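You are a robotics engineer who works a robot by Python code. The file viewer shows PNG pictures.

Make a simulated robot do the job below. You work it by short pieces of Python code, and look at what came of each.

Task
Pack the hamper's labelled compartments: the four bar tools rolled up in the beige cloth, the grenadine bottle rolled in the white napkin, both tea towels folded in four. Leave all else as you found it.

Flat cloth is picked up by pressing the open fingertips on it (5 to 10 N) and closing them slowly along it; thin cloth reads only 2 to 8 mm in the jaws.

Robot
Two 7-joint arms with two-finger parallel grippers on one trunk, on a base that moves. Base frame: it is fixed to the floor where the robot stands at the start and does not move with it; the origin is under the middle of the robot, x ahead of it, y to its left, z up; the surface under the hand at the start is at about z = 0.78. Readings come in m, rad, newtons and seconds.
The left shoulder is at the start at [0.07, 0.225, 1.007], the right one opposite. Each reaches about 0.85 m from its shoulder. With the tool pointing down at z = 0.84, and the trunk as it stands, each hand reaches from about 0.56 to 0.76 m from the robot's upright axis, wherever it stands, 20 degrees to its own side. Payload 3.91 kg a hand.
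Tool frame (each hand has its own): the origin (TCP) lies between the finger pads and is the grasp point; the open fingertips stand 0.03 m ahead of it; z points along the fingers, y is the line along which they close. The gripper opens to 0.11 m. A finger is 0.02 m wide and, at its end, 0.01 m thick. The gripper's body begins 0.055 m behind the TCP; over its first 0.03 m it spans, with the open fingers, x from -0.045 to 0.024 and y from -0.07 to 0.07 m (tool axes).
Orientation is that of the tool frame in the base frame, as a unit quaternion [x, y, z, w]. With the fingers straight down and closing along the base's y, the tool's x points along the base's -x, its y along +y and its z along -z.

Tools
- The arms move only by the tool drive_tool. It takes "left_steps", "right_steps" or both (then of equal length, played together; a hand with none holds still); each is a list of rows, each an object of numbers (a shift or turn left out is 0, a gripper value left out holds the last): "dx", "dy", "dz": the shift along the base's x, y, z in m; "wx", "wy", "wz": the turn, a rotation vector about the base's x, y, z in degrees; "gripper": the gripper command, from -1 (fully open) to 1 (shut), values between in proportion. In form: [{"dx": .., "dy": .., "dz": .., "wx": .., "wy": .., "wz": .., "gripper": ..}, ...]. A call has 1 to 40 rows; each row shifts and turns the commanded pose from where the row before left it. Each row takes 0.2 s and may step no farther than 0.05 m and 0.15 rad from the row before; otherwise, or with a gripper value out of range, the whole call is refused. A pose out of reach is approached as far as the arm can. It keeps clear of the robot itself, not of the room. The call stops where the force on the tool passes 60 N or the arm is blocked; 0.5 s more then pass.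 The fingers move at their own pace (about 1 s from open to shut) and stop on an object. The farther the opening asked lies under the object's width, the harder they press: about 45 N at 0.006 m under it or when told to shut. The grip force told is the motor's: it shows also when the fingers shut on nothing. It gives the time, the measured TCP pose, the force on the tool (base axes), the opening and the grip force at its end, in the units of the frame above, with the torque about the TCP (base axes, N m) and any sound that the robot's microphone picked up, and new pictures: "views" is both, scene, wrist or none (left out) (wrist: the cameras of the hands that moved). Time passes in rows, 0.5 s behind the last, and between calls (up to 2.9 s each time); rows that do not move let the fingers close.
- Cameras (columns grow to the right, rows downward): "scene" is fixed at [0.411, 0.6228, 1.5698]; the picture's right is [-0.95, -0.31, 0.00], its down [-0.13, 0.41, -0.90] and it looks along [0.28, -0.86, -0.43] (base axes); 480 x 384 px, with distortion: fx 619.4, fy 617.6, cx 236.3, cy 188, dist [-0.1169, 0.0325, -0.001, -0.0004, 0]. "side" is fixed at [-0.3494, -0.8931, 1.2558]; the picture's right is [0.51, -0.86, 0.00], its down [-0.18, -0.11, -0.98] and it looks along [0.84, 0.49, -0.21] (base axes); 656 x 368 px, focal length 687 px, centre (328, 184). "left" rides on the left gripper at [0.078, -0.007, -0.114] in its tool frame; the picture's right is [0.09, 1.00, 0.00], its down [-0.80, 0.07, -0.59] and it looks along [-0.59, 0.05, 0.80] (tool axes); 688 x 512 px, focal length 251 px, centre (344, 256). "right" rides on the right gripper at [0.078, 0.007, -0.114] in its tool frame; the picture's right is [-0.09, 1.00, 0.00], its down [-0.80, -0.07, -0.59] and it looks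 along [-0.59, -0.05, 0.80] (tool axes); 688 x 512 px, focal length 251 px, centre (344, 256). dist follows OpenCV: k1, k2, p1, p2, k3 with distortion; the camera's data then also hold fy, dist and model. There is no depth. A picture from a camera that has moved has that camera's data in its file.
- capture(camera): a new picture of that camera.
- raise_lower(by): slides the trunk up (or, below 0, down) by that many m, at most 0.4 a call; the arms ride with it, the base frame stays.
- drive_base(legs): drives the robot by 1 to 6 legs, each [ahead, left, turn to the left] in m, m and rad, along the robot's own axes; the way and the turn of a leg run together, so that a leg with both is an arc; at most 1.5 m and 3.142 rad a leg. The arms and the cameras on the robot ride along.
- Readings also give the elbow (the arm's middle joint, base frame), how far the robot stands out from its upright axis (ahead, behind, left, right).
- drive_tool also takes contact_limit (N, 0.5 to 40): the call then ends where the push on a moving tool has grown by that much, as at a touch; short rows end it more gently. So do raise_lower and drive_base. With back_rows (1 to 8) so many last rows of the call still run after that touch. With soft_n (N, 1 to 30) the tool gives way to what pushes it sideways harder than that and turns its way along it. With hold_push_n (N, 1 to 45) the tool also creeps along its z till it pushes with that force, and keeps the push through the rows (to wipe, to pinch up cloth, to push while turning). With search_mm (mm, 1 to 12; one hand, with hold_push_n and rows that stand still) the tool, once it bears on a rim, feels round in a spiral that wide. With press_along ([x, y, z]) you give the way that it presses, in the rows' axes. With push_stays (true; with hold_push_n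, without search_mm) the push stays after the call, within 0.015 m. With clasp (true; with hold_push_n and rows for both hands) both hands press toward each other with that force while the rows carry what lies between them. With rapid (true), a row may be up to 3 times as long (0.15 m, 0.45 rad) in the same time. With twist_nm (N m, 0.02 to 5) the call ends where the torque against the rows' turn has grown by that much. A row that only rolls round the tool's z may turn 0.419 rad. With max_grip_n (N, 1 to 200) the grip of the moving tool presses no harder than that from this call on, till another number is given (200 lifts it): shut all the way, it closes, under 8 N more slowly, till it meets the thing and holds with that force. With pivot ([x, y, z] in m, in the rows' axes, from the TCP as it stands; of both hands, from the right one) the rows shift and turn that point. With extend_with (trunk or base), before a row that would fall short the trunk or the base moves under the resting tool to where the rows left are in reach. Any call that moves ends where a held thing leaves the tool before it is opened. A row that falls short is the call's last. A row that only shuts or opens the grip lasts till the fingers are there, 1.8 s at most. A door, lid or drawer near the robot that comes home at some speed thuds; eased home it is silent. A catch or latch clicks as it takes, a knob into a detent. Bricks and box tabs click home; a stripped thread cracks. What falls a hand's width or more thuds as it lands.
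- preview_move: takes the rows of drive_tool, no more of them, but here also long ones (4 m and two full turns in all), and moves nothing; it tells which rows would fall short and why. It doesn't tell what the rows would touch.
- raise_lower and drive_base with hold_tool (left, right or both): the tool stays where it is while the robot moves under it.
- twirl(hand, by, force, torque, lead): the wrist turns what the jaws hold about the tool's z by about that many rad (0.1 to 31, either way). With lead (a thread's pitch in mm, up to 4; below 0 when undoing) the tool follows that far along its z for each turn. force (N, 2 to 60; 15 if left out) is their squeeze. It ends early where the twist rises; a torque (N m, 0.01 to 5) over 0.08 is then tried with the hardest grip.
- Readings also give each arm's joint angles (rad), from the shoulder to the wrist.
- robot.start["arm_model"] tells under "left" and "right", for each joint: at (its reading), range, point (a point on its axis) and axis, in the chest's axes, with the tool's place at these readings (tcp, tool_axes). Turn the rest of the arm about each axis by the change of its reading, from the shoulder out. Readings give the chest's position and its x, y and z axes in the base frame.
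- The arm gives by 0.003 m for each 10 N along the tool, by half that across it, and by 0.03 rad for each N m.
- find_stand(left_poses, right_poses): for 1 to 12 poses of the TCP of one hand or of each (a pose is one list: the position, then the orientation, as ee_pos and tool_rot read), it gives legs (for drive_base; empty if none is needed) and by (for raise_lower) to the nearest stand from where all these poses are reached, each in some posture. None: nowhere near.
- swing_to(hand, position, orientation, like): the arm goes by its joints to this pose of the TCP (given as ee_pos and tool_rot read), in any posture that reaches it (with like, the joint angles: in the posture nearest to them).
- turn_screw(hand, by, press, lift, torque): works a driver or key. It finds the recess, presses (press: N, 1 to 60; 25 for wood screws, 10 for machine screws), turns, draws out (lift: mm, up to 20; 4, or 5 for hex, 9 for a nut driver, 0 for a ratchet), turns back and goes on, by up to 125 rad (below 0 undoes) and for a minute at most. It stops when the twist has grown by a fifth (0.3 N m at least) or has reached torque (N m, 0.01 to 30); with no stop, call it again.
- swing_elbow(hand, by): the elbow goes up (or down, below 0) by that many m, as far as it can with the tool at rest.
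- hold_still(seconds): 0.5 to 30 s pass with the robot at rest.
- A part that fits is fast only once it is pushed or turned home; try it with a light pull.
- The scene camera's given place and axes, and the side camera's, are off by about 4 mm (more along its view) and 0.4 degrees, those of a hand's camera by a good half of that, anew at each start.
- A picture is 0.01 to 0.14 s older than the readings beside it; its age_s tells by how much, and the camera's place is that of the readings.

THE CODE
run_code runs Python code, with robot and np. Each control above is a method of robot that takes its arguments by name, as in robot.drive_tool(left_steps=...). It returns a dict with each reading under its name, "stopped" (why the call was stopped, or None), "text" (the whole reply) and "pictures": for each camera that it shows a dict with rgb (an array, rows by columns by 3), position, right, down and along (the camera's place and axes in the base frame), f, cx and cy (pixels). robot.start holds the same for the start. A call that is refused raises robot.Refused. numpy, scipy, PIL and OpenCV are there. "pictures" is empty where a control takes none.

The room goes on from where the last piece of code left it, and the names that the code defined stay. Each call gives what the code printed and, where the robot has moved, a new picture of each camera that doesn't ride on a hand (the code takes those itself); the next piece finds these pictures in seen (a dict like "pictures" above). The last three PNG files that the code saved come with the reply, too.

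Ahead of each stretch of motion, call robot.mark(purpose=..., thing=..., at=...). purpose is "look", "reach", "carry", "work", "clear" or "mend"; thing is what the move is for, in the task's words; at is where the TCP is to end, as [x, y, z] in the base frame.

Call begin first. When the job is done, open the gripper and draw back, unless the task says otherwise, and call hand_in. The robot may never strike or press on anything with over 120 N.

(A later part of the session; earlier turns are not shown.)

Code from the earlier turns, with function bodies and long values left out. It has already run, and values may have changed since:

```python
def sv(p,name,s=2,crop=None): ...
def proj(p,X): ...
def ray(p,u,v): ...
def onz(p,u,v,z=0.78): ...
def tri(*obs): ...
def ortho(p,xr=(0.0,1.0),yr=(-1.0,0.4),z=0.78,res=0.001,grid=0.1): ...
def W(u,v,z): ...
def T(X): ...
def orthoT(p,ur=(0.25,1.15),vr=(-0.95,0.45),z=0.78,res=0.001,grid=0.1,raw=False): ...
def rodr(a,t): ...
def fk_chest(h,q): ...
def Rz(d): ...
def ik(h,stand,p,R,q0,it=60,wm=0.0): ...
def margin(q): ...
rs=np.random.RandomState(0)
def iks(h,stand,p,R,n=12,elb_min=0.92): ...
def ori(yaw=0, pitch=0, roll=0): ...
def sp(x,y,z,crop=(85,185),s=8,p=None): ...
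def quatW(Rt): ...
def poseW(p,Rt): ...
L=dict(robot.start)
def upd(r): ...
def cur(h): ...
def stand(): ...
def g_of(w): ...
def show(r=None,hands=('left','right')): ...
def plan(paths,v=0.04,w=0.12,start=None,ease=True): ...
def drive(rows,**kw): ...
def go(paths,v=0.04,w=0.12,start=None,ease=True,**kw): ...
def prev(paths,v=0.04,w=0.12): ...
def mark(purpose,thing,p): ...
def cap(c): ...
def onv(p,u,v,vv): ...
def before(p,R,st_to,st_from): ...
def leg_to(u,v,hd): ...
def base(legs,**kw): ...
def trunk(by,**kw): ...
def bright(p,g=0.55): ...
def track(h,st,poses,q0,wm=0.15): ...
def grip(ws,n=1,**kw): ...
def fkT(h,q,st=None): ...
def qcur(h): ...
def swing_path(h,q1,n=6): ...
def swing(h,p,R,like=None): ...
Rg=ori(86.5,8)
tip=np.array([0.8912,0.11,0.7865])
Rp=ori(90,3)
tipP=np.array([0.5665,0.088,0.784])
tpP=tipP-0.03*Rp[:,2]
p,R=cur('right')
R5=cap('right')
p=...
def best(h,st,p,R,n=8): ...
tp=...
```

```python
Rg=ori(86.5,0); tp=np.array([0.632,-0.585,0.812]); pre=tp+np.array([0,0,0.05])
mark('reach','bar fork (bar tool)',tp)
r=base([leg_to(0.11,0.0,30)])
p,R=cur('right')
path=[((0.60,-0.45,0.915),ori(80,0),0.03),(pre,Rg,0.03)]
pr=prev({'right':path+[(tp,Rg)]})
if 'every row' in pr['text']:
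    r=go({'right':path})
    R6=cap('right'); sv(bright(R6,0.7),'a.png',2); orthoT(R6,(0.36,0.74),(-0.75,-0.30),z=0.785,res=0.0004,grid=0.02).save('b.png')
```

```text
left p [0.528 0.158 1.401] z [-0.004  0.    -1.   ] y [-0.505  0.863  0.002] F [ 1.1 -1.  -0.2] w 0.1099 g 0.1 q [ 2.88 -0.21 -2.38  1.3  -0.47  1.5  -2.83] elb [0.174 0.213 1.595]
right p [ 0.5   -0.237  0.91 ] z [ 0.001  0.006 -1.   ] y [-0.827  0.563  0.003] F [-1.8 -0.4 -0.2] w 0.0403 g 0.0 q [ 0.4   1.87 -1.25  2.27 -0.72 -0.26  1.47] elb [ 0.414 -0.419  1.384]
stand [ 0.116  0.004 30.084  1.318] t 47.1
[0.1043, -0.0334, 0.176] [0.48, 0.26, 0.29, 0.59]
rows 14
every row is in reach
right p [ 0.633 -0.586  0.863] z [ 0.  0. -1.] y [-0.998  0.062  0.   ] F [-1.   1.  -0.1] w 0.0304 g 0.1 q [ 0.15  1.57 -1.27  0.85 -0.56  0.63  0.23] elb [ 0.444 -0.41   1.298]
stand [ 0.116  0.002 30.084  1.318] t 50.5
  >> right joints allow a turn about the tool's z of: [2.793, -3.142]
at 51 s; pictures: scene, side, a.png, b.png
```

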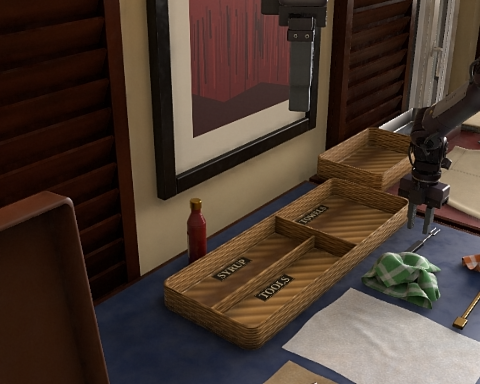

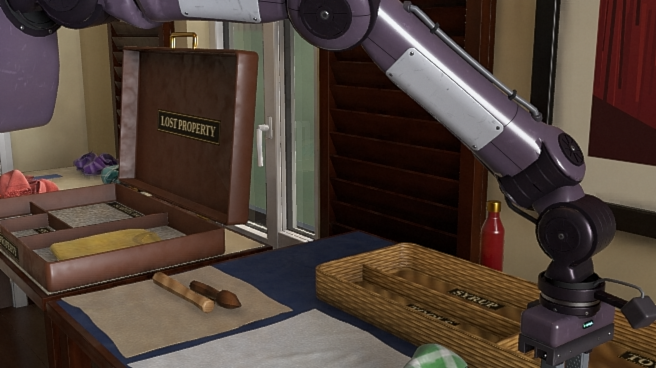

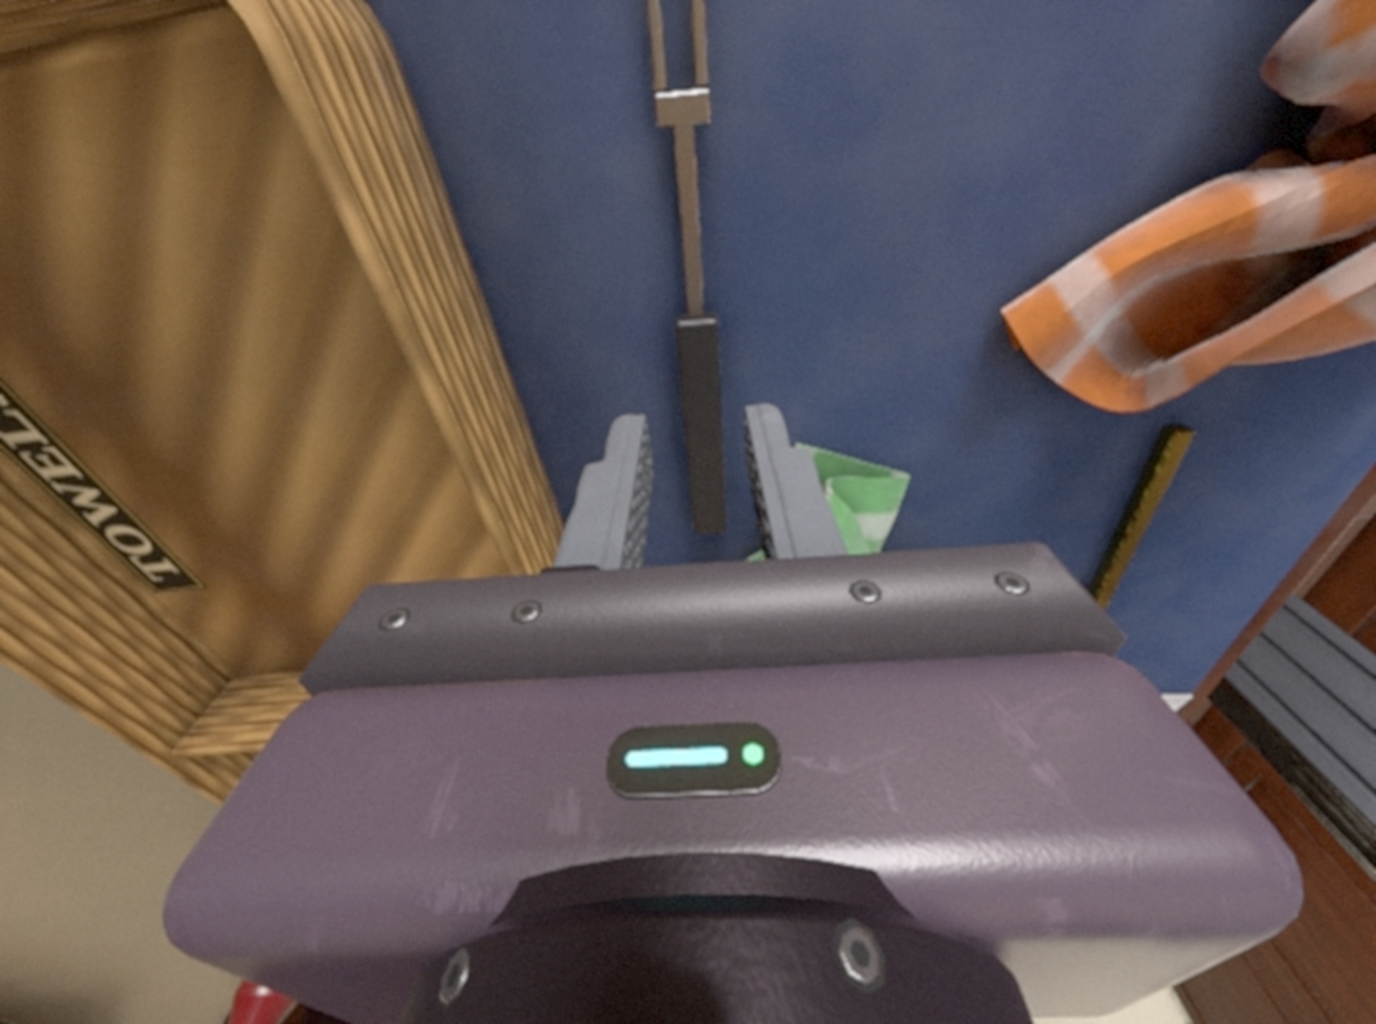

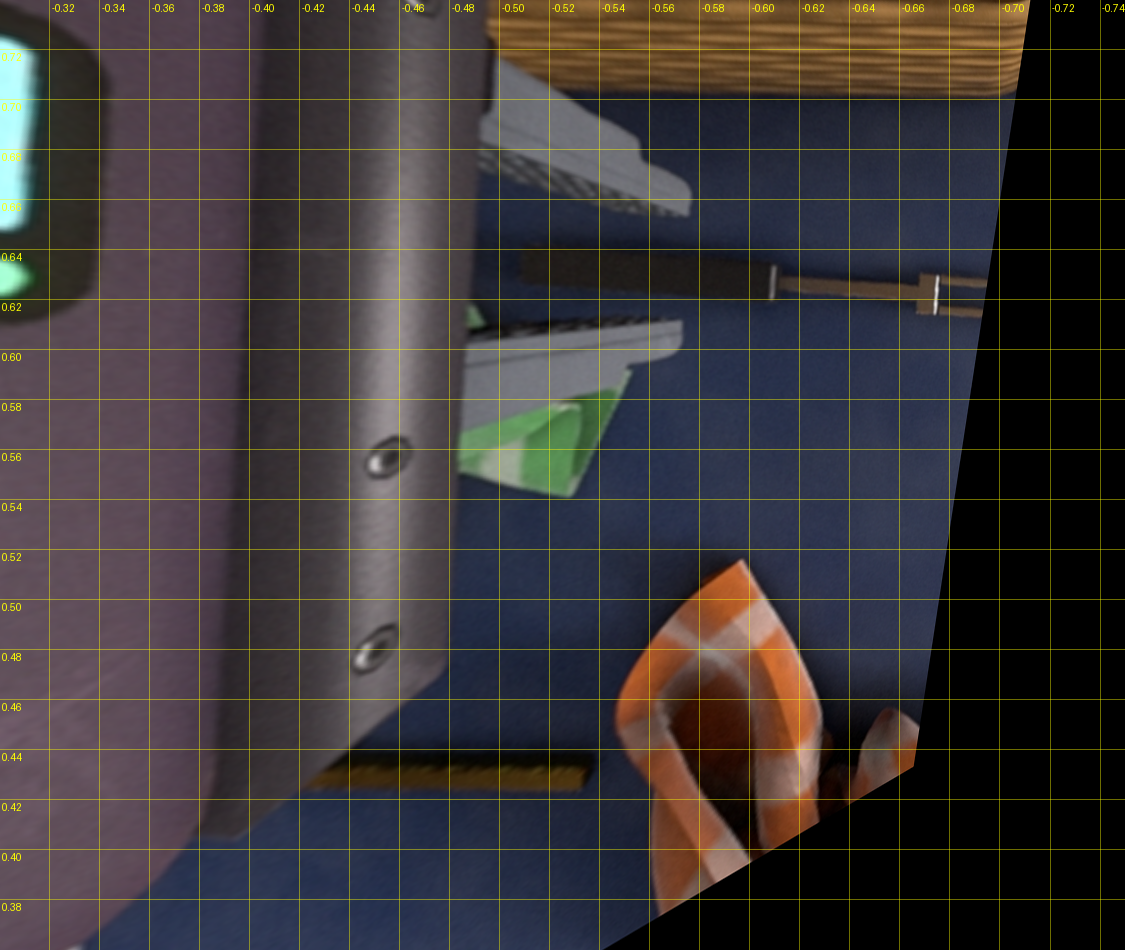

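```python
r=go({'right':[((0.6285,-0.585,0.8135),ori(86,0),0.027)]},v=0.015)
r=grip({'right':0.0},max_grip_n=20)
mark('carry','bar fork (bar tool)',(0.548,0.11,0.835))
if L['right_gripper_width']>0.008:
    p,R=cur('right')
    path=[(p+np.array([-0.002,0.003,0.05]),R,None,1.2),((0.61,-0.48,0.915),ori(88,0)),((0.57,-0.10,0.905),ori(90,0)),((0.55,0.085,0.875),ori(90,0)),((0.548,0.11,0.852),ori(90,0),None,1.5)]
    pr=prev({'right':path+[((0.548,0.11,0.833),ori(90,0))]})
    if 'every row' in pr['text']:
        r=go({'right':path})
    R5=cap('right'); sv(bright(R5,0.7),'a.png',2); orthoT(R5,(0.44,0.70),(-0.05,0.27),z=0.795,res=0.0003,grid=0.02).save('b.png')
```

```text
right p [ 0.627 -0.585  0.813] z [ 0.002 -0.001 -1.   ] y [-0.998  0.07  -0.002] F [-0.8  0.5  0.3] w 0.0273 g 0.0 q [ 0.17  1.39 -1.28  0.65 -0.57  0.63  0.18] elb [ 0.448 -0.398  1.247]
stand [ 0.116  0.002 30.084  1.318] t 52.2
  >> right joints allow a turn about the tool's z of: [3.316, -3.84]
right p [ 0.628 -0.585  0.813] z [ 0.001  0.002 -1.   ] y [-0.997  0.071 -0.001] F [-2.1 -0.8  0.8] w 0.015 g 16.9 q [ 0.18  1.38 -1.28  0.63 -0.58  0.64  0.16] elb [ 0.449 -0.396  1.244]
stand [ 0.116  0.002 30.084  1.318] t 53.4
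  >> right joints allow a turn about the tool's z of: [3.316, -3.84]
rows 23
every row is in reach
right p [0.547 0.111 0.852] z [-0.003  0.002 -1.   ] y [-1.    -0.001  0.003] F [-0.6 -0.5 -0.6] w 0.015 g 16.8 q [ 1.12  0.58 -1.62  1.59 -1.26 -0.38  1.48] elb [ 0.562 -0.165  1.201]
stand [ 0.116  0.005 30.084  1.317] t 58.8
  >> right joints allow a turn about the tool's z of: [1.571, -4.887]
at 59 s; pictures: scene, side, a.png, b.png
```

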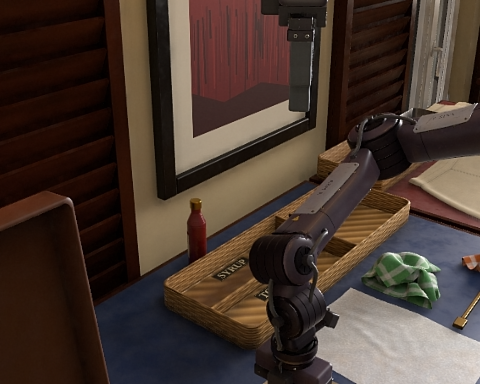

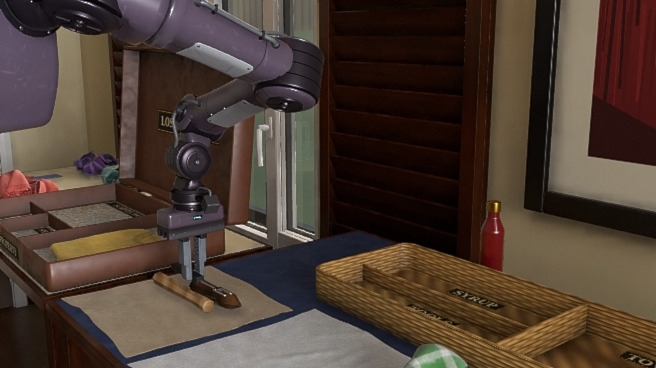

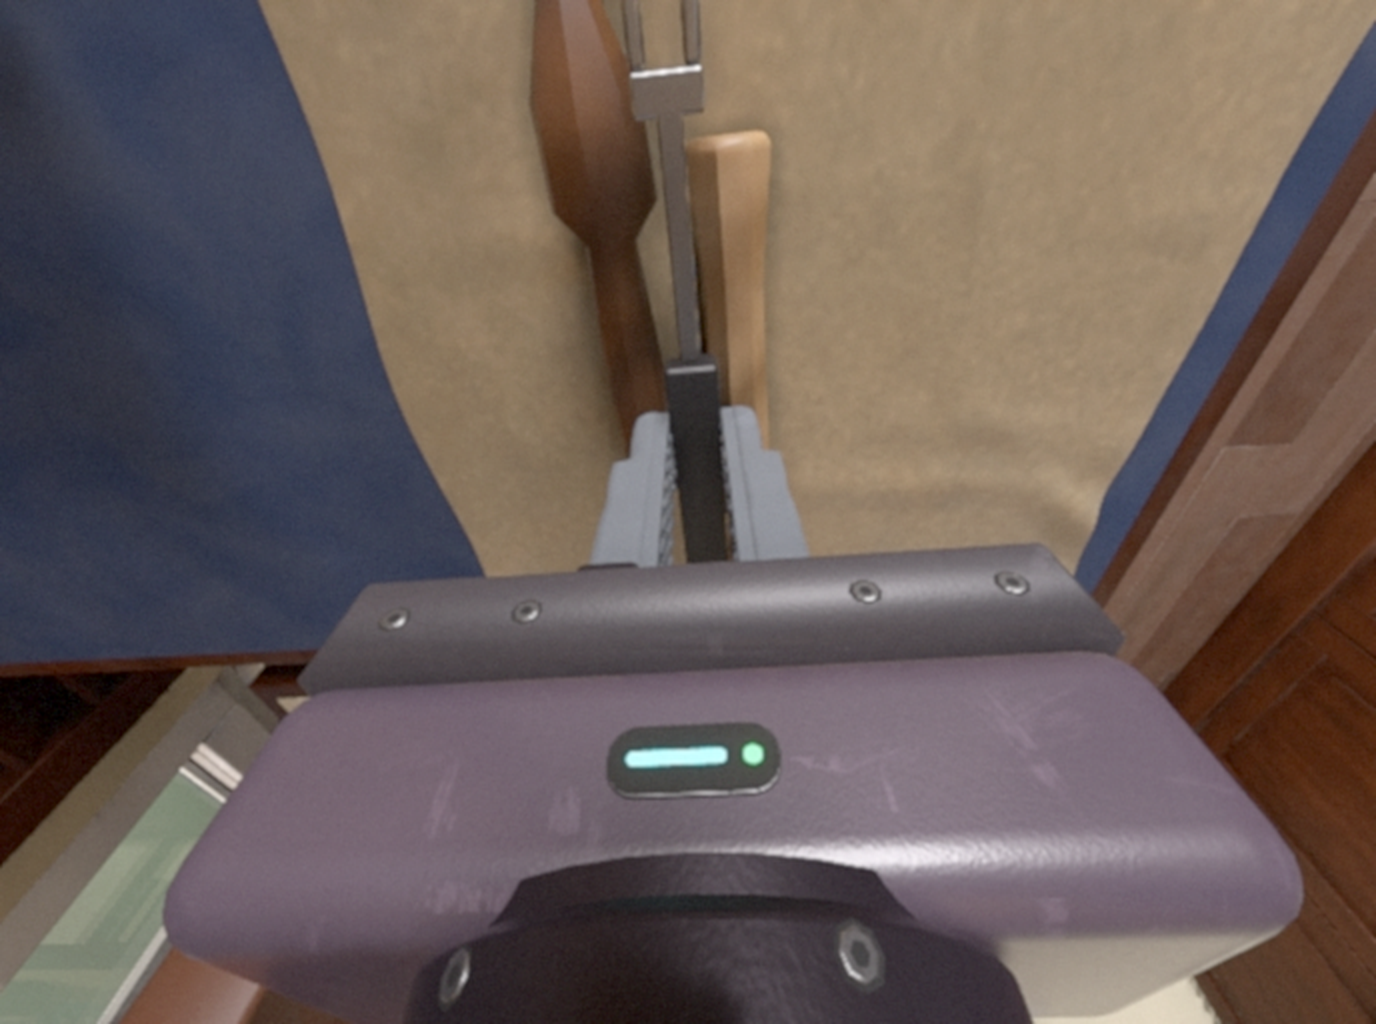

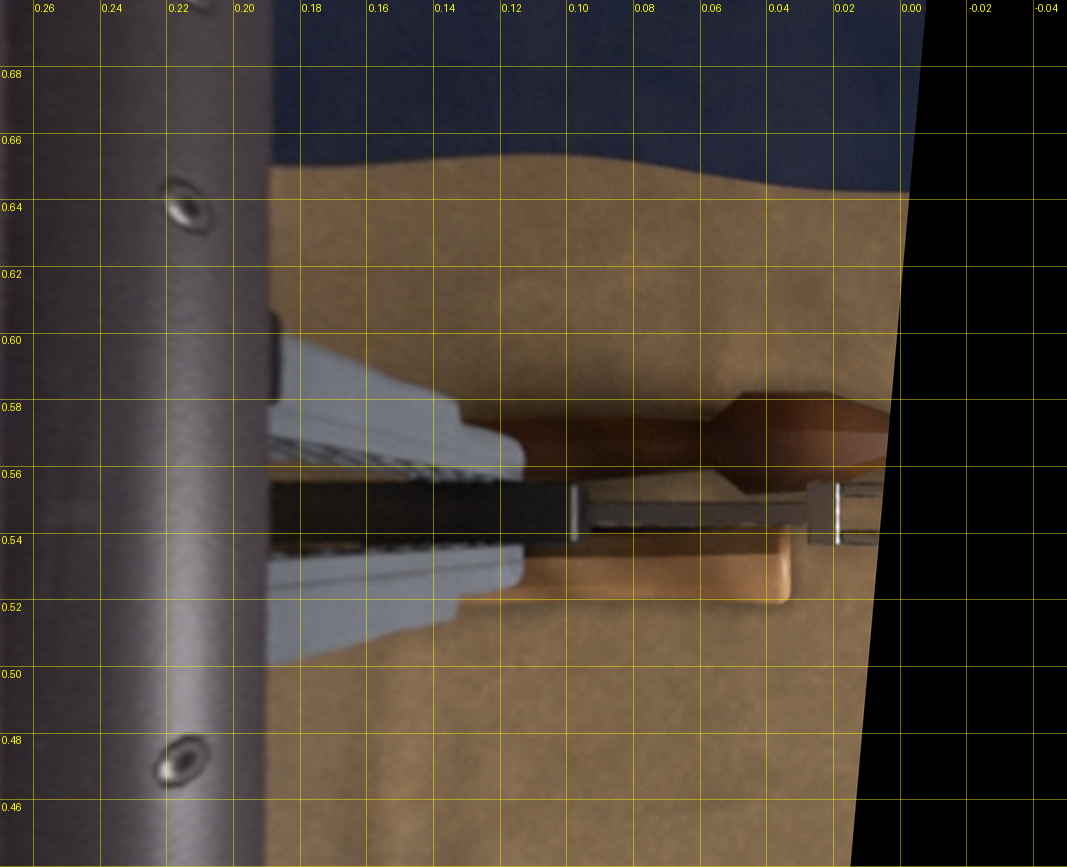

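```python
r=go({'right':[((0.549,0.108,0.8355),ori(87.5,0))]},v=0.01)
mark('clear','bar fork (bar tool)',(0.548,0.10,0.88))
r=grip({'right':0.024})
Ra=cap('right'); sv(bright(Ra,0.7),'c.png',2)
Rg=ori(90,0); tp=np.array([0.432,-0.425,0.8135]); pre=tp+np.array([0,0,0.06])
mark('reach','bar spoon (bar tool)',tp)
p,R=cur('right')
path=[(p+np.array([-0.003,-0.01,0.035]),R),((0.49,-0.15,0.90),Rg),((0.437,-0.38,0.895),Rg),(pre,Rg,0.026)]
pr=prev({'right':path+[(tp,Rg)]})
if 'every row' in pr['text']:
    r=go({'right':path})
    R6=cap('right'); sv(bright(R6,0.7),'a.png',2); orthoT(R6,(0.30,0.60),(-0.60,-0.28),z=0.786,res=0.0003,grid=0.02).save('b.png')
```

```text
right p [0.549 0.107 0.836] z [ 0.004  0.002 -1.   ] y [-0.999  0.042 -0.004] F [-0.8  0.5  0.4] w 0.015 g 16.8 q [ 1.09  0.58 -1.63  1.56 -1.22 -0.4   1.49] elb [ 0.56  -0.167  1.194]
stand [ 0.116  0.005 30.084  1.317] t 59.9
  >> right joints allow a turn about the tool's z of: [1.571, -4.887]
right p [0.548 0.107 0.836] z [ 0.009 -0.004 -1.   ] y [-0.999  0.04  -0.009] F [-1.7  0.   0.8] w 0.0241 g 0.2 q [ 1.09  0.58 -1.63  1.56 -1.23 -0.41  1.5 ] elb [ 0.559 -0.165  1.194]
stand [ 0.116  0.005 30.084  1.317] t 60.7
  >> right joints allow a turn about the tool's z of: [1.571, -4.887]
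rows 18
every row is in reach
right p [ 0.433 -0.425  0.874] z [-0.009  0.004 -1.   ] y [-1.     0.006  0.009] F [-0.1 -0.   0.9] w 0.0241 g 0.1 q [ 0.87  2.12 -2.08  1.98 -0.41 -0.02  0.26] elb [ 0.32  -0.441  1.403]
stand [ 0.115  0.002 30.084  1.318] t 64.6
  >> right joints allow a turn about the tool's z of: [3.142, -3.491]
at 65 s; pictures: scene, side, c.png, a.png, b.png
```

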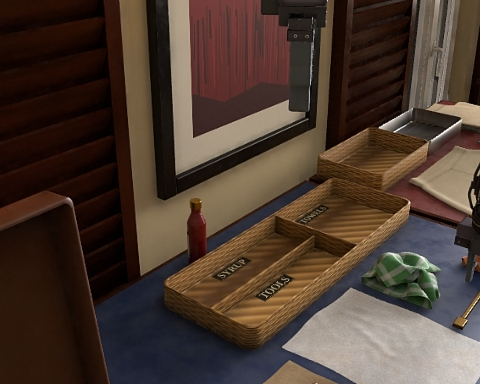

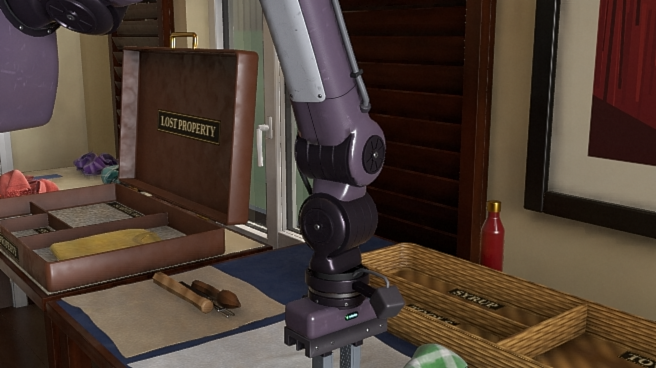

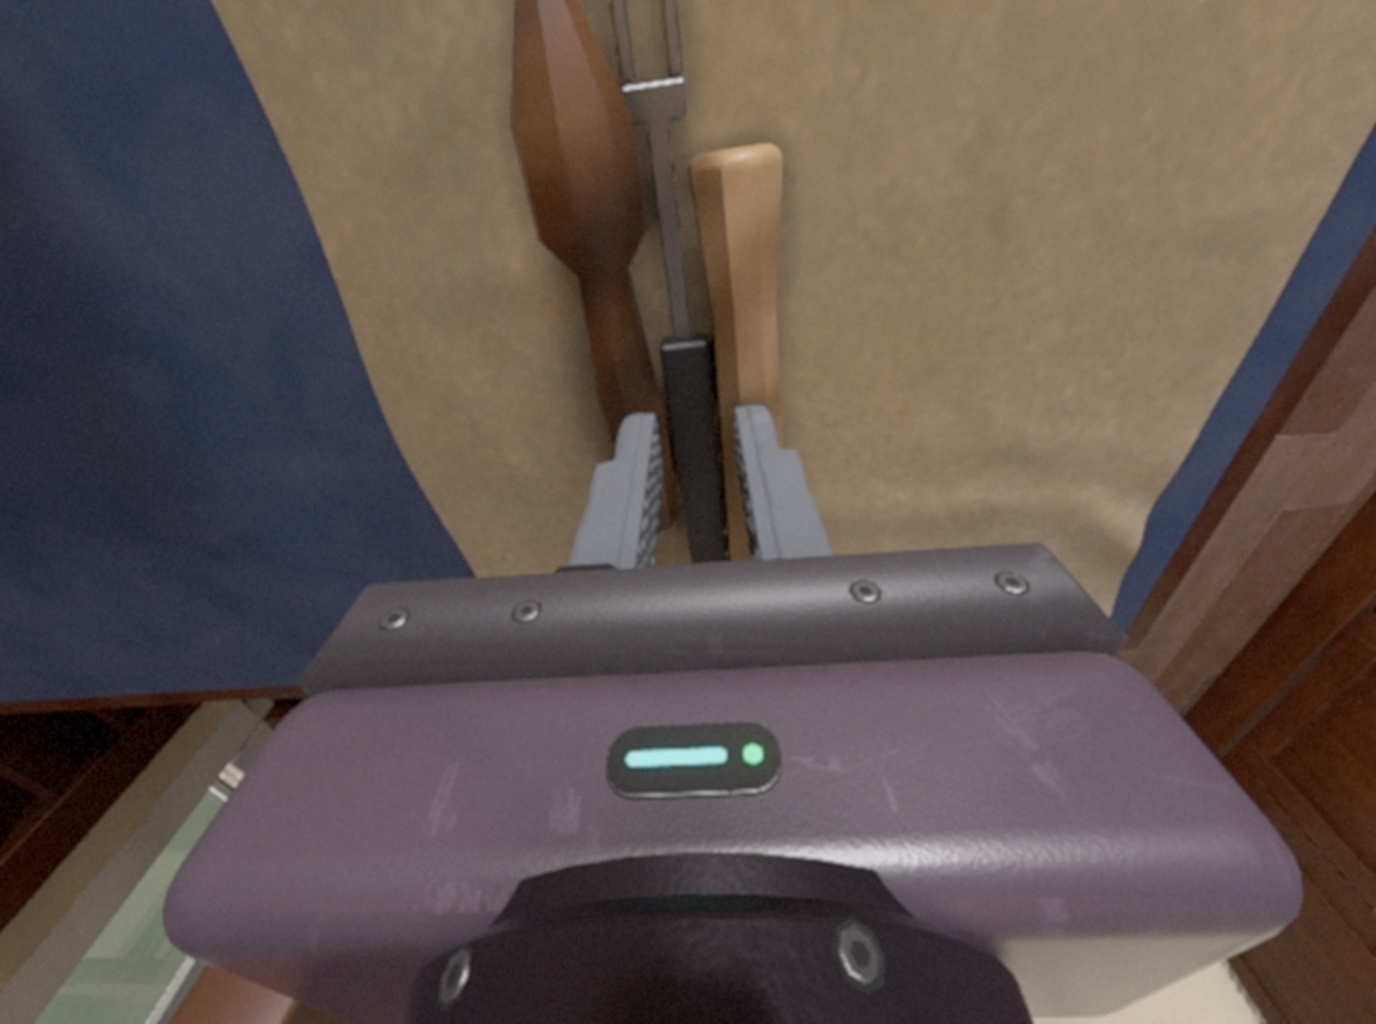

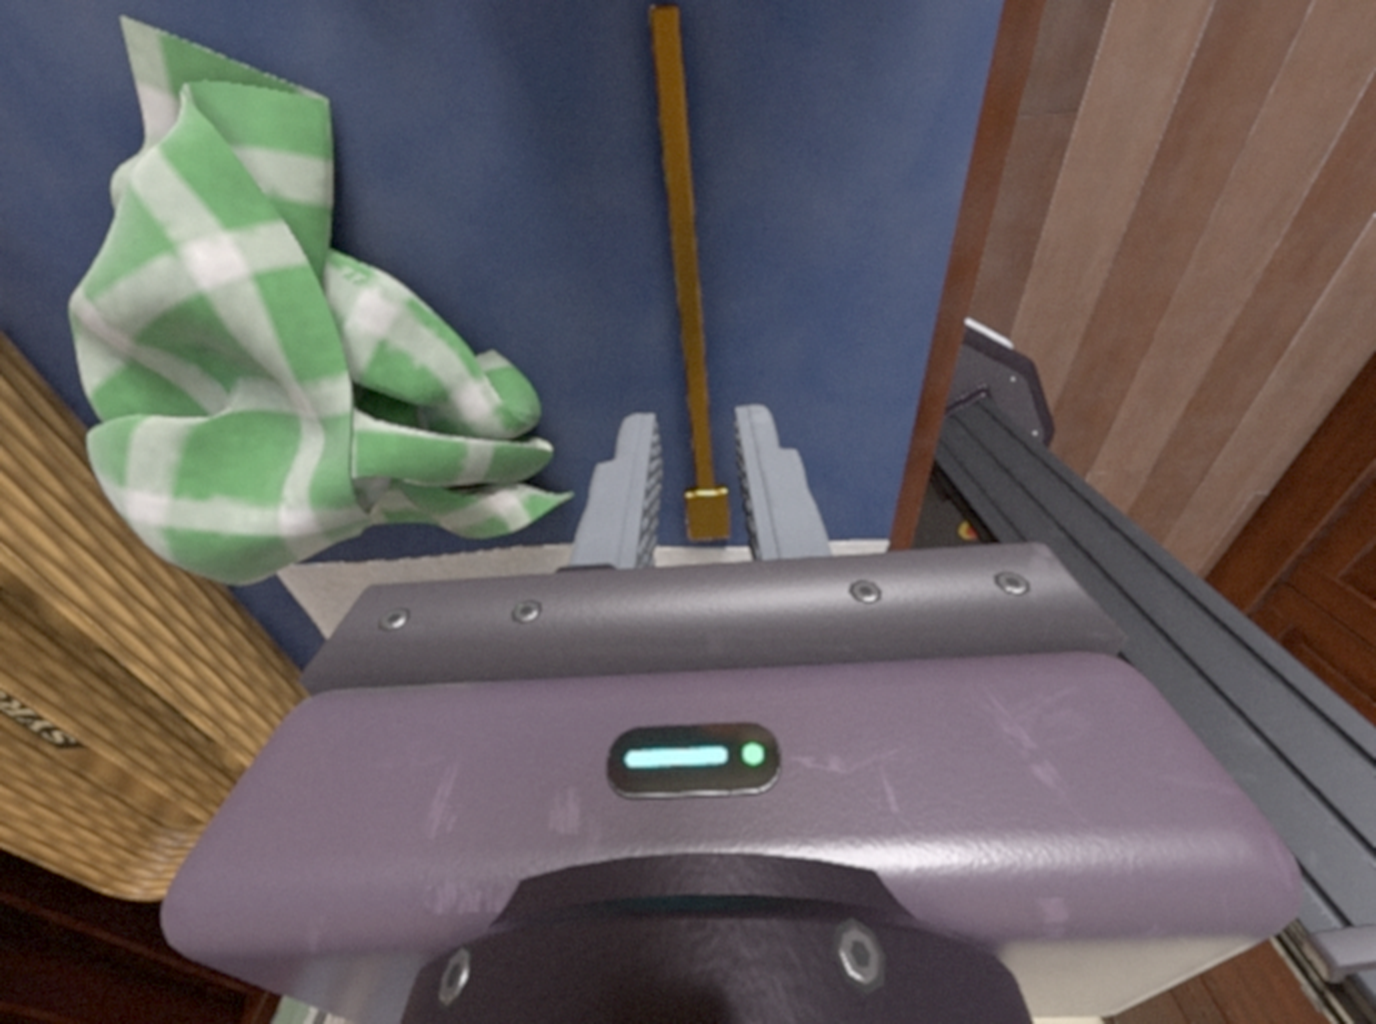

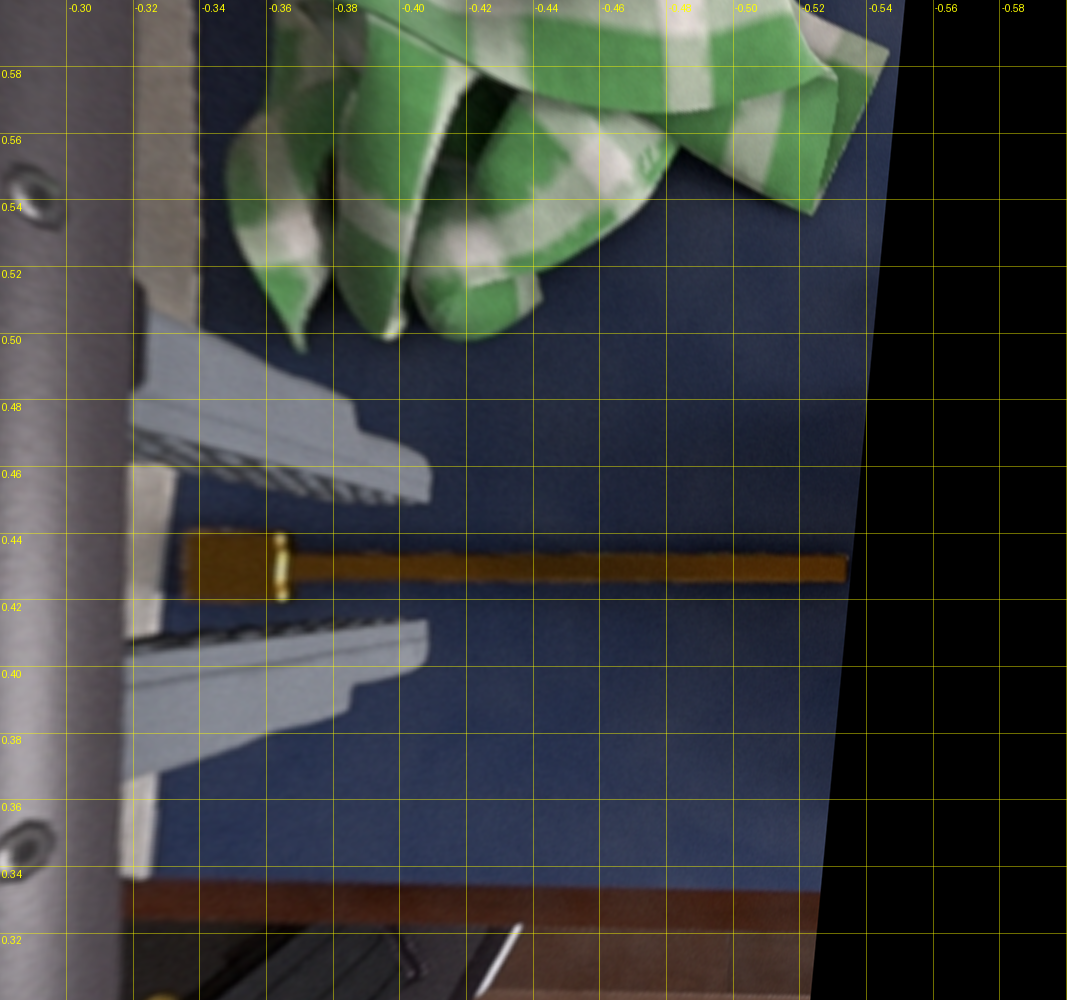

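```python
r=go({'right':[((0.430,-0.42,0.8128),ori(90,0),0.022)]},v=0.016)
r=grip({'right':0.0},max_grip_n=20)
mark('carry','bar spoon (bar tool)',(0.551,0.137,0.836))
if L['right_gripper_width']>0.004:
    p,R=cur('right')
    path=[(p+np.array([0.002,0.003,0.035]),R,None,1.2),((0.46,-0.28,0.885),ori(90,0)),((0.535,0.06,0.885),ori(89,0)),((0.551,0.137,0.855),ori(88,0),None,1.3)]
    pr=prev({'right':path+[((0.551,0.137,0.836),ori(88,0))]})
    if 'every row' in pr['text']:
        r=go({'right':path})
    R5=cap('right'); sv(bright(R5,0.7),'a.png',2); orthoT(R5,(0.44,0.70),(-0.05,0.27),z=0.795,res=0.0003,grid=0.02).save('b.png')
```

```text
right p [ 0.429 -0.419  0.812] z [ 0.003 -0.002 -1.   ] y [-1.    -0.001 -0.003] F [-0.6 -0.2 -0.7] w 0.021 g 0.0 q [ 0.87  1.89 -2.26  1.85 -0.2  -0.07  0.34] elb [ 0.372 -0.439  1.359]
stand [ 0.115  0.002 30.084  1.316] t 66.1
  >> right joints allow a turn about the tool's z of: [3.142, -3.491]
right p [ 0.43  -0.42   0.813] z [ 0.    -0.003 -1.   ] y [-1.    -0.001 -0.   ] F [-0.6 -0.3 -0.7] w 0.0084 g 19.3 q [ 0.87  1.89 -2.25  1.85 -0.21 -0.07  0.34] elb [ 0.371 -0.44   1.359]
stand [ 0.115  0.002 30.084  1.316] t 67.5
  >> right joints allow a turn about the tool's z of: [3.142, -3.491]
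rows 19
every row is in reach
right p [0.551 0.137 0.855] z [ 0.003  0.    -1.   ] y [-0.999  0.038 -0.003] F [-1.8 -0.2 -0.5] w 0.0084 g 19.1 q [ 1.2   0.49 -1.71  1.52 -1.23 -0.32  1.56] elb [ 0.567 -0.134  1.215]
stand [ 0.116  0.005 30.084  1.317] t 71.8
  >> right joints allow a turn about the tool's z of: [1.571, -4.887]
at 72 s; pictures: scene, side, a.png, b.png
```

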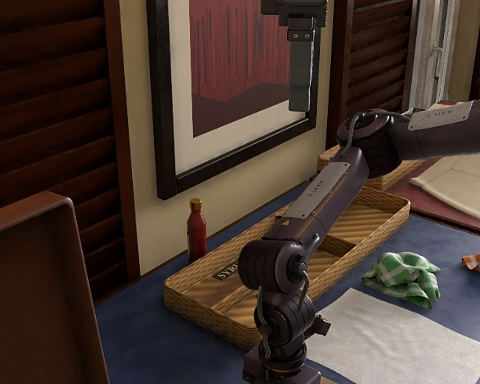

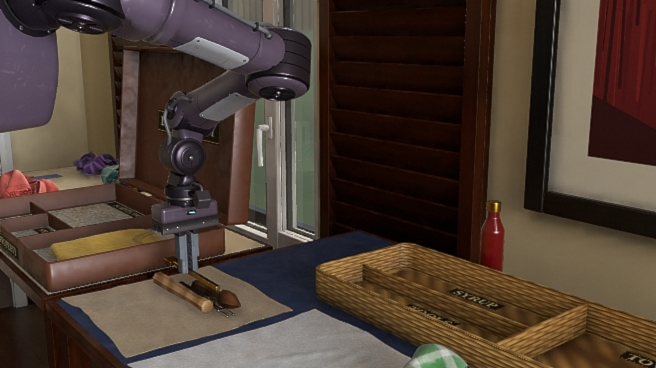

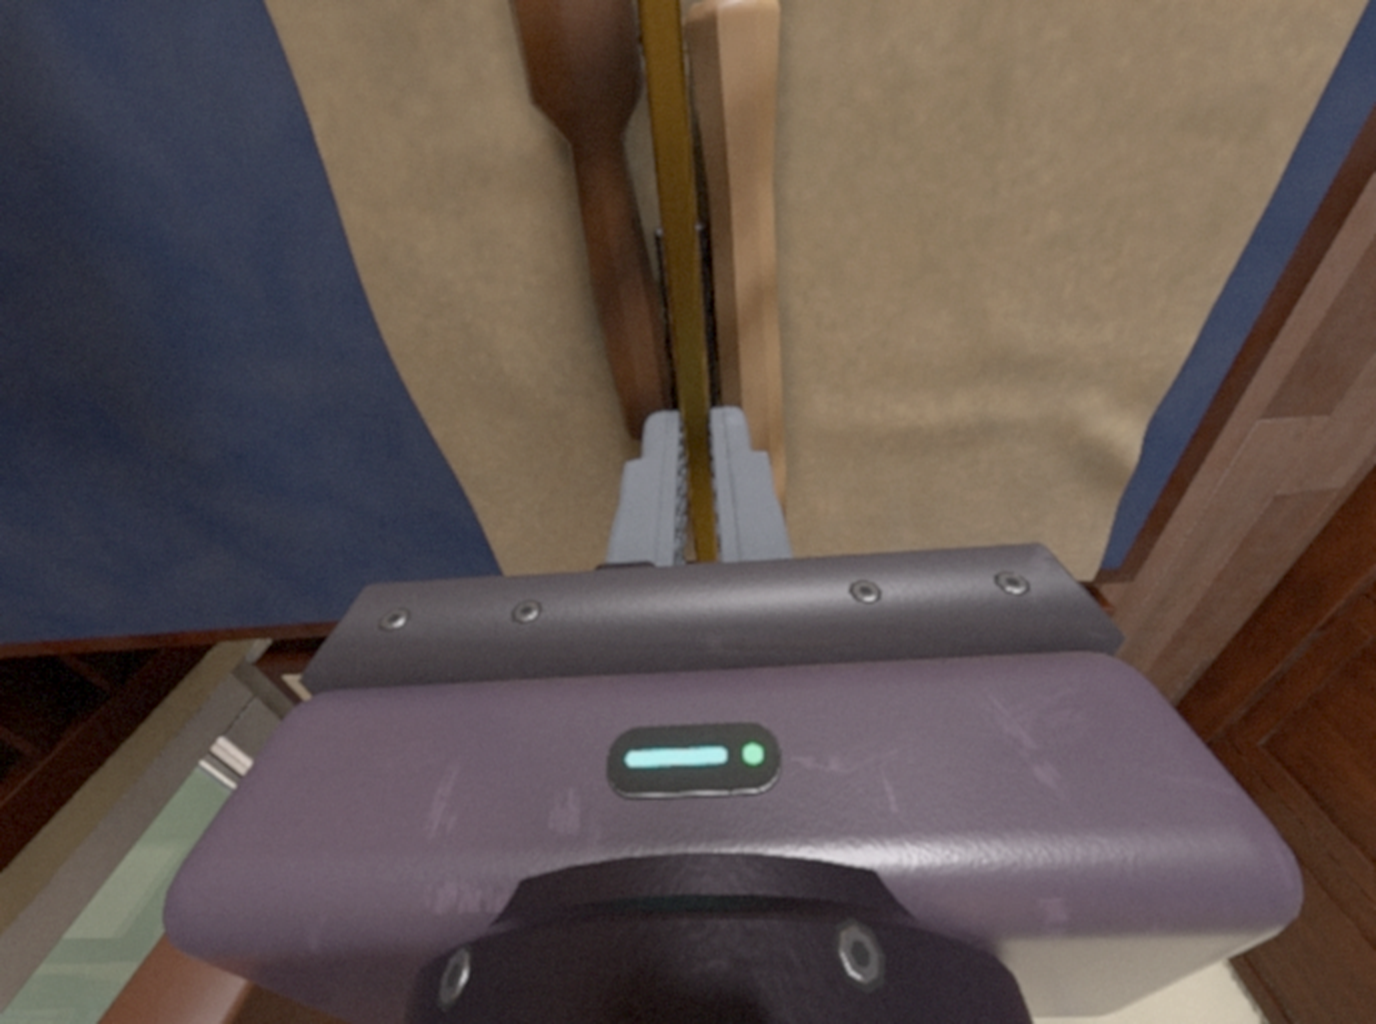

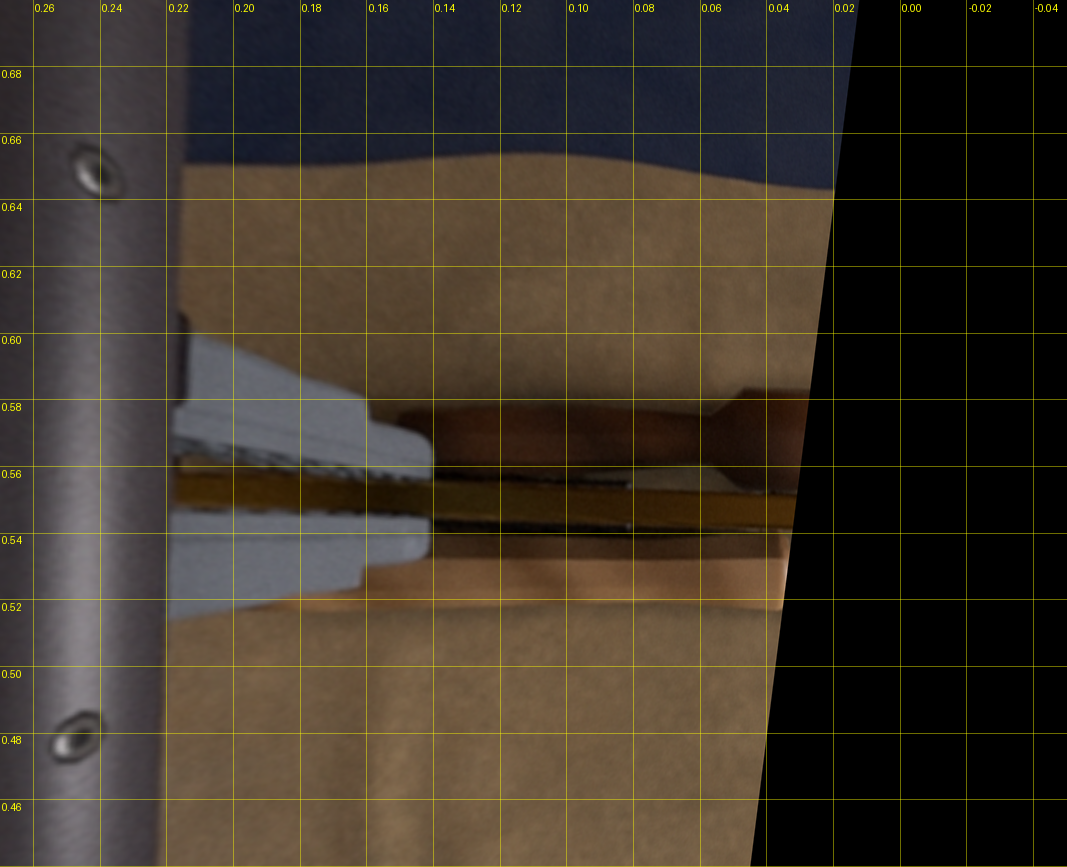

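```python
r=go({'right':[((0.5515,0.137,0.8345),ori(88,0))]},v=0.01)
mark('clear','bar spoon (bar tool)',(0.56,0.10,0.95))
r=grip({'right':0.018})
p,R=cur('right')
r=go({'right':[(p+np.array([0,0,0.03]),R),((0.57,0.10,0.95),ori(105,0),0.04)]})
R5=cap('right'); sv(bright(R5,0.7),'a.png',2)
for st in [(0.08,0.11,0,1.16),(0.08,0.11,0,1.22),(0.08,0.11,0,1.28)]:
  print(st)
  for h,yaw,v in [('left',-90,0.18)]:
    for u,pit in [(0.645,0),(0.645,-10),(0.54,-20),(0.54,-30),(0.5,20),(0.49,62)]:
        tp=np.array([u,v,0.79])-0.03*ori(yaw,pit)[:,2]
        o=best(h,st,tp,ori(yaw,pit))
        print('  ',h,u,pit,(round(o[0],2),o[1].round(2),o[2][3]) if o else None)
```

```text
right p [0.551 0.137 0.834] z [ 0.001  0.002 -1.   ] y [-1.     0.028 -0.001] F [-0.3 -0.2 -1.3] w 0.0084 g 18.8 q [ 1.16  0.48 -1.73  1.47 -1.18 -0.33  1.52] elb [ 0.563 -0.13   1.205]
stand [ 0.116  0.005 30.084  1.317] t 73.1
  >> right joints allow a turn about the tool's z of: [1.745, -4.887]
right p [0.551 0.137 0.834] z [ 0.001  0.002 -1.   ] y [-1.     0.028 -0.001] F [-0.2  0.5  0.1] w 0.0185 g 0.1 q [ 1.16  0.48 -1.73  1.47 -1.18 -0.33  1.51] elb [ 0.563 -0.13   1.205]
stand [ 0.116  0.005 30.084  1.317] t 73.7
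  >> right joints allow a turn about the tool's z of: [1.745, -4.887]
right p [0.571 0.1   0.951] z [-0.002  0.001 -1.   ] y [-0.967 -0.254  0.001] F [-1.3 -0.   0.2] w 0.0385 g 0.0 q [ 1.51  0.66 -1.83  1.78 -1.29 -0.11  1.39] elb [ 0.584 -0.175  1.298]
stand [ 0.116  0.005 30.084  1.318] t 75.4
  >> right joints allow a turn about the tool's z of: [1.571, -4.538]
(0.08, 0.11, 0, 1.16)
   left 0.645 0 (0.24, array([ 1.63,  0.17, -1.99,  1.12, -1.23,  0.23,  0.98]), array([0.445, 0.369, 1.171]))
   left 0.645 -10 None
   left 0.54 -20 (0.23, array([ 1.72,  0.14, -2.16,  1.27, -1.23,  0.62,  1.08]), array([0.444, 0.363, 1.193]))
   left 0.54 -30 None
   left 0.5 20 (0.26, array([ 1.66,  0.43, -1.99,  2.05, -1.2 , -0.45,  1.59]), array([0.427, 0.445, 1.177]))
   left 0.49 62 (0.29, array([ 1.17,  0.49, -2.03,  2.14, -0.93, -1.72,  1.32]), array([0.396, 0.461, 1.047]))
(0.08, 0.11, 0, 1.22)
   left 0.645 0 (0.24, array([ 1.45,  0.14, -1.9 ,  0.97, -1.22,  0.09,  0.87]), array([0.444, 0.361, 1.179]))
   left 0.645 -10 None
   left 0.54 -20 (0.22, array([ 1.54,  0.11, -2.12,  1.12, -1.25,  0.51,  1.  ]), array([0.446, 0.354, 1.202]))
   left 0.54 -30 None
   left 0.5 20 (0.27, array([ 1.36,  0.48, -1.87,  1.92, -1.2 , -0.65,  1.4 ]), array([0.415, 0.458, 1.157]))
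   left 0.49 62 (0.33, array([ 1.2 ,  0.31, -2.23,  1.95, -0.95, -1.68,  1.57]), array([0.414, 0.412, 1.104]))
(0.08, 0.11, 0, 1.28)
   left 0.645 0 None
   left 0.645 -10 None
   left 0.54 -20 None
   left 0.54 -30 None
   left 0.5 20 (0.67, array([ 0.15,  0.4 , -0.71,  1.82, -0.79, -1.34, -0.  ]), array([0.205, 0.442, 1.004]))
   left 0.49 62 (0.62, array([-0.36,  0.25, -0.85,  1.74,  0.84, -0.24, -1.45]), array([0.056, 0.397, 1.   ]))
at 75 s; pictures: scene, side, a.png
```

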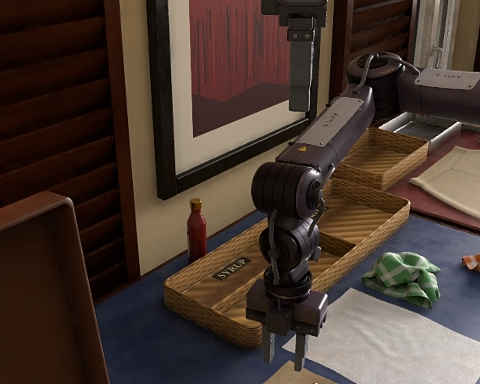

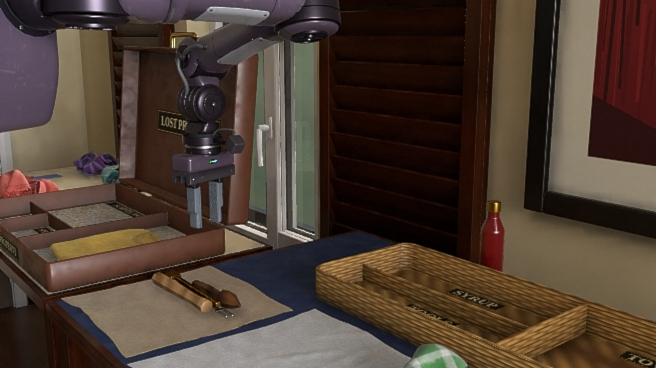

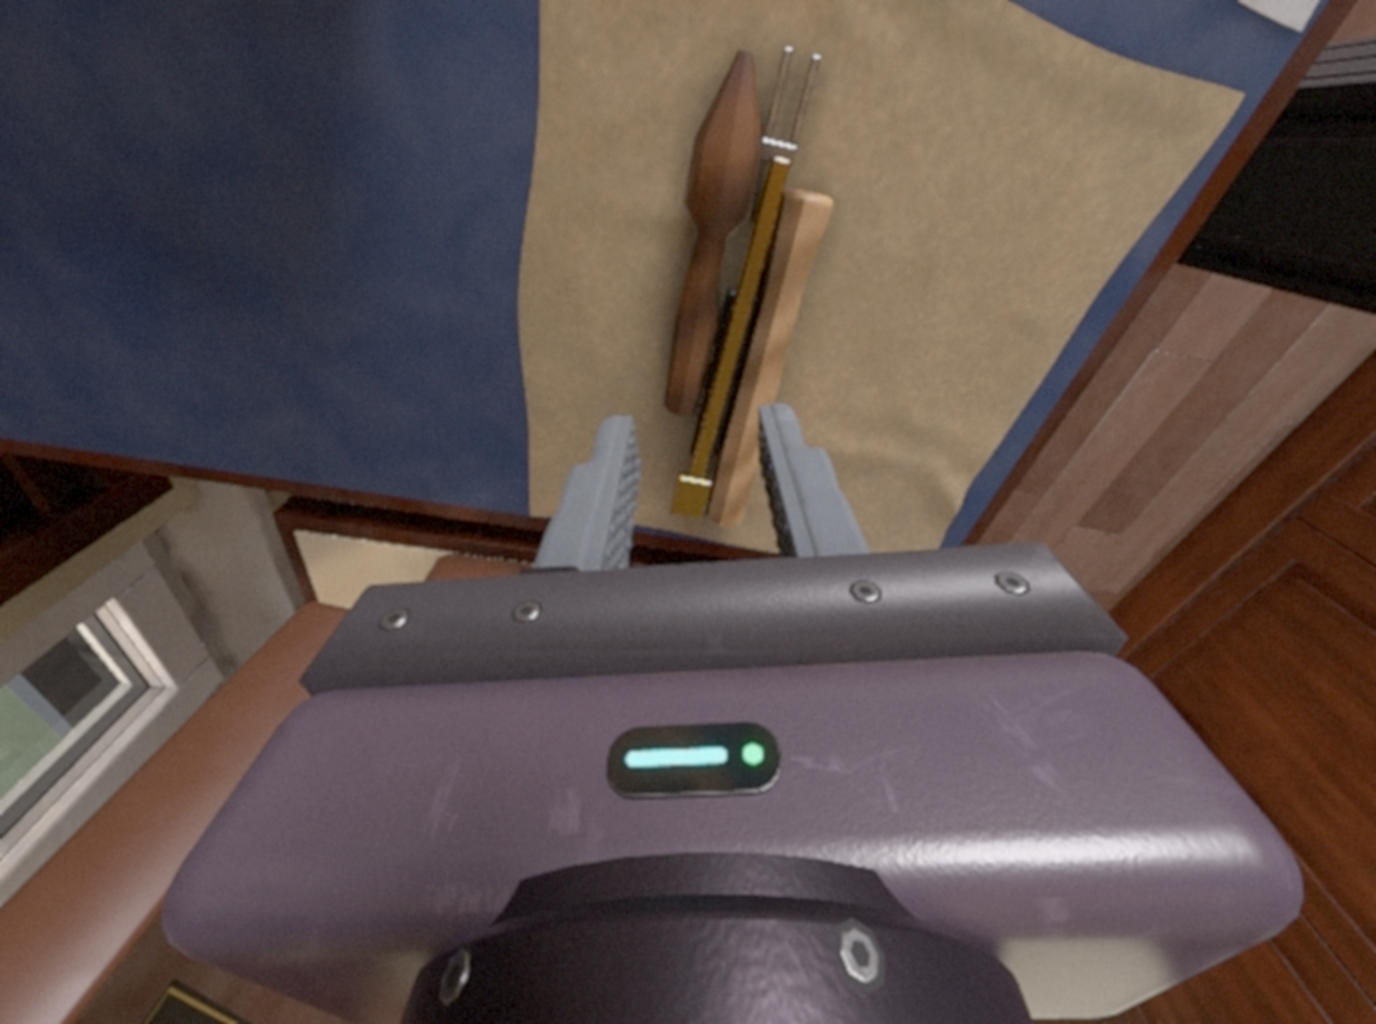

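```python
def best(h,st,p,R,n=8):
    out=[]
    for i in range(n):
        q0=np.array([rs.uniform(0,1.5),rs.uniform(0.0,1.3),-rs.uniform(0.3,2.0),1.3,rs.uniform(-1,1),rs.uniform(-1,1),rs.uniform(-2,2)])
        q,e,pts=ik(h,st,p,R,q0,wm=0.5)
        if e<1e-3 and pts[3,2]>0.95 and q[0]<2.1 and q[1]>-0.25: out.append((margin(q),q,pts))
    out.sort(key=lambda x:-x[0]); return out[0] if out else None
mark('reach','beige cloth',(0.64,0.04,0.83))
r=base([leg_to(0.078,0.11,0)])
r=trunk(-0.078)
o=best('left',stand(),(0.635,0.19,0.88),ori(-90,0)); print(o[:2]); qL=o[1]; swing_path('left',qL,6)
```

```text
left p [0.515 0.03  1.401] z [-0.003  0.004 -1.   ] y [0.007 1.    0.004] F [ 1.3 -0.3 -1. ] w 0.1099 g 0.0 q [ 2.88 -0.22 -2.38  1.3  -0.47  1.51 -2.82] elb [0.238 0.257 1.595]
right p [ 0.524 -0.041  0.95 ] z [ 0.001  0.001 -1.   ] y [-0.961  0.277 -0.001] F [-1.9  0.2 -0.3] w 0.0385 g 0.1 q [ 1.51  0.66 -1.83  1.78 -1.28 -0.11  1.39] elb [ 0.395 -0.284  1.298]
stand [ 0.084  0.111 -0.283  1.318] t 77.1
[0.116, 0.0783, -0.354] [0.51, 0.26, 0.29, 0.47]
left p [0.515 0.029 1.324] z [-0.003  0.004 -1.   ] y [0.007 1.    0.004] F [ 0.8 -0.1 -1.3] w 0.1099 g 0.1 q [ 2.88 -0.22 -2.38  1.3  -0.47  1.5  -2.82] elb [0.238 0.258 1.517]
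right p [ 0.523 -0.041  0.873] z [ 0.001  0.001 -1.   ] y [-0.961  0.276 -0.001] F [-1.1  1.1  0. ] w 0.0385 g 0.0 q [ 1.51  0.66 -1.83  1.79 -1.29 -0.11  1.39] elb [ 0.396 -0.284  1.221]
stand [ 0.084  0.109 -0.283  1.24 ] t 78.6
(0.2497848272481935, array([ 1.589,  0.237, -1.964,  1.196, -1.216,  0.158,  0.987]))
0.0 [0.511 0.032 1.327] z [ 0.005  0.001 -1.   ] x [-1.     0.005 -0.005] elb [0.239 0.259 1.517]
0.17 [0.561 0.023 1.274] z [ 0.009 -0.144 -0.99 ] x [-0.743 -0.663  0.09 ] elb [0.297 0.28  1.497]
0.33 [0.606 0.027 1.212] z [ 0.027 -0.237 -0.971] x [-0.057 -0.97   0.236] elb [0.35  0.301 1.463]
0.5 [0.641 0.046 1.14 ] z [ 0.053 -0.269 -0.962] x [ 0.681 -0.695  0.232] elb [0.394 0.322 1.417]
0.67 [0.662 0.081 1.058] z [ 0.068 -0.235 -0.97 ] x [0.998 0.012 0.067] elb [0.427 0.344 1.362]
0.83 [0.661 0.129 0.969] z [ 0.054 -0.141 -0.989] x [ 0.695  0.716 -0.064] elb [0.445 0.365 1.302]
1.0 [0.635 0.19  0.88 ] z [ 0. -0. -1.] x [ 0.  1. -0.] elb [0.448 0.387 1.239]
at 79 s; pictures: scene, side
```

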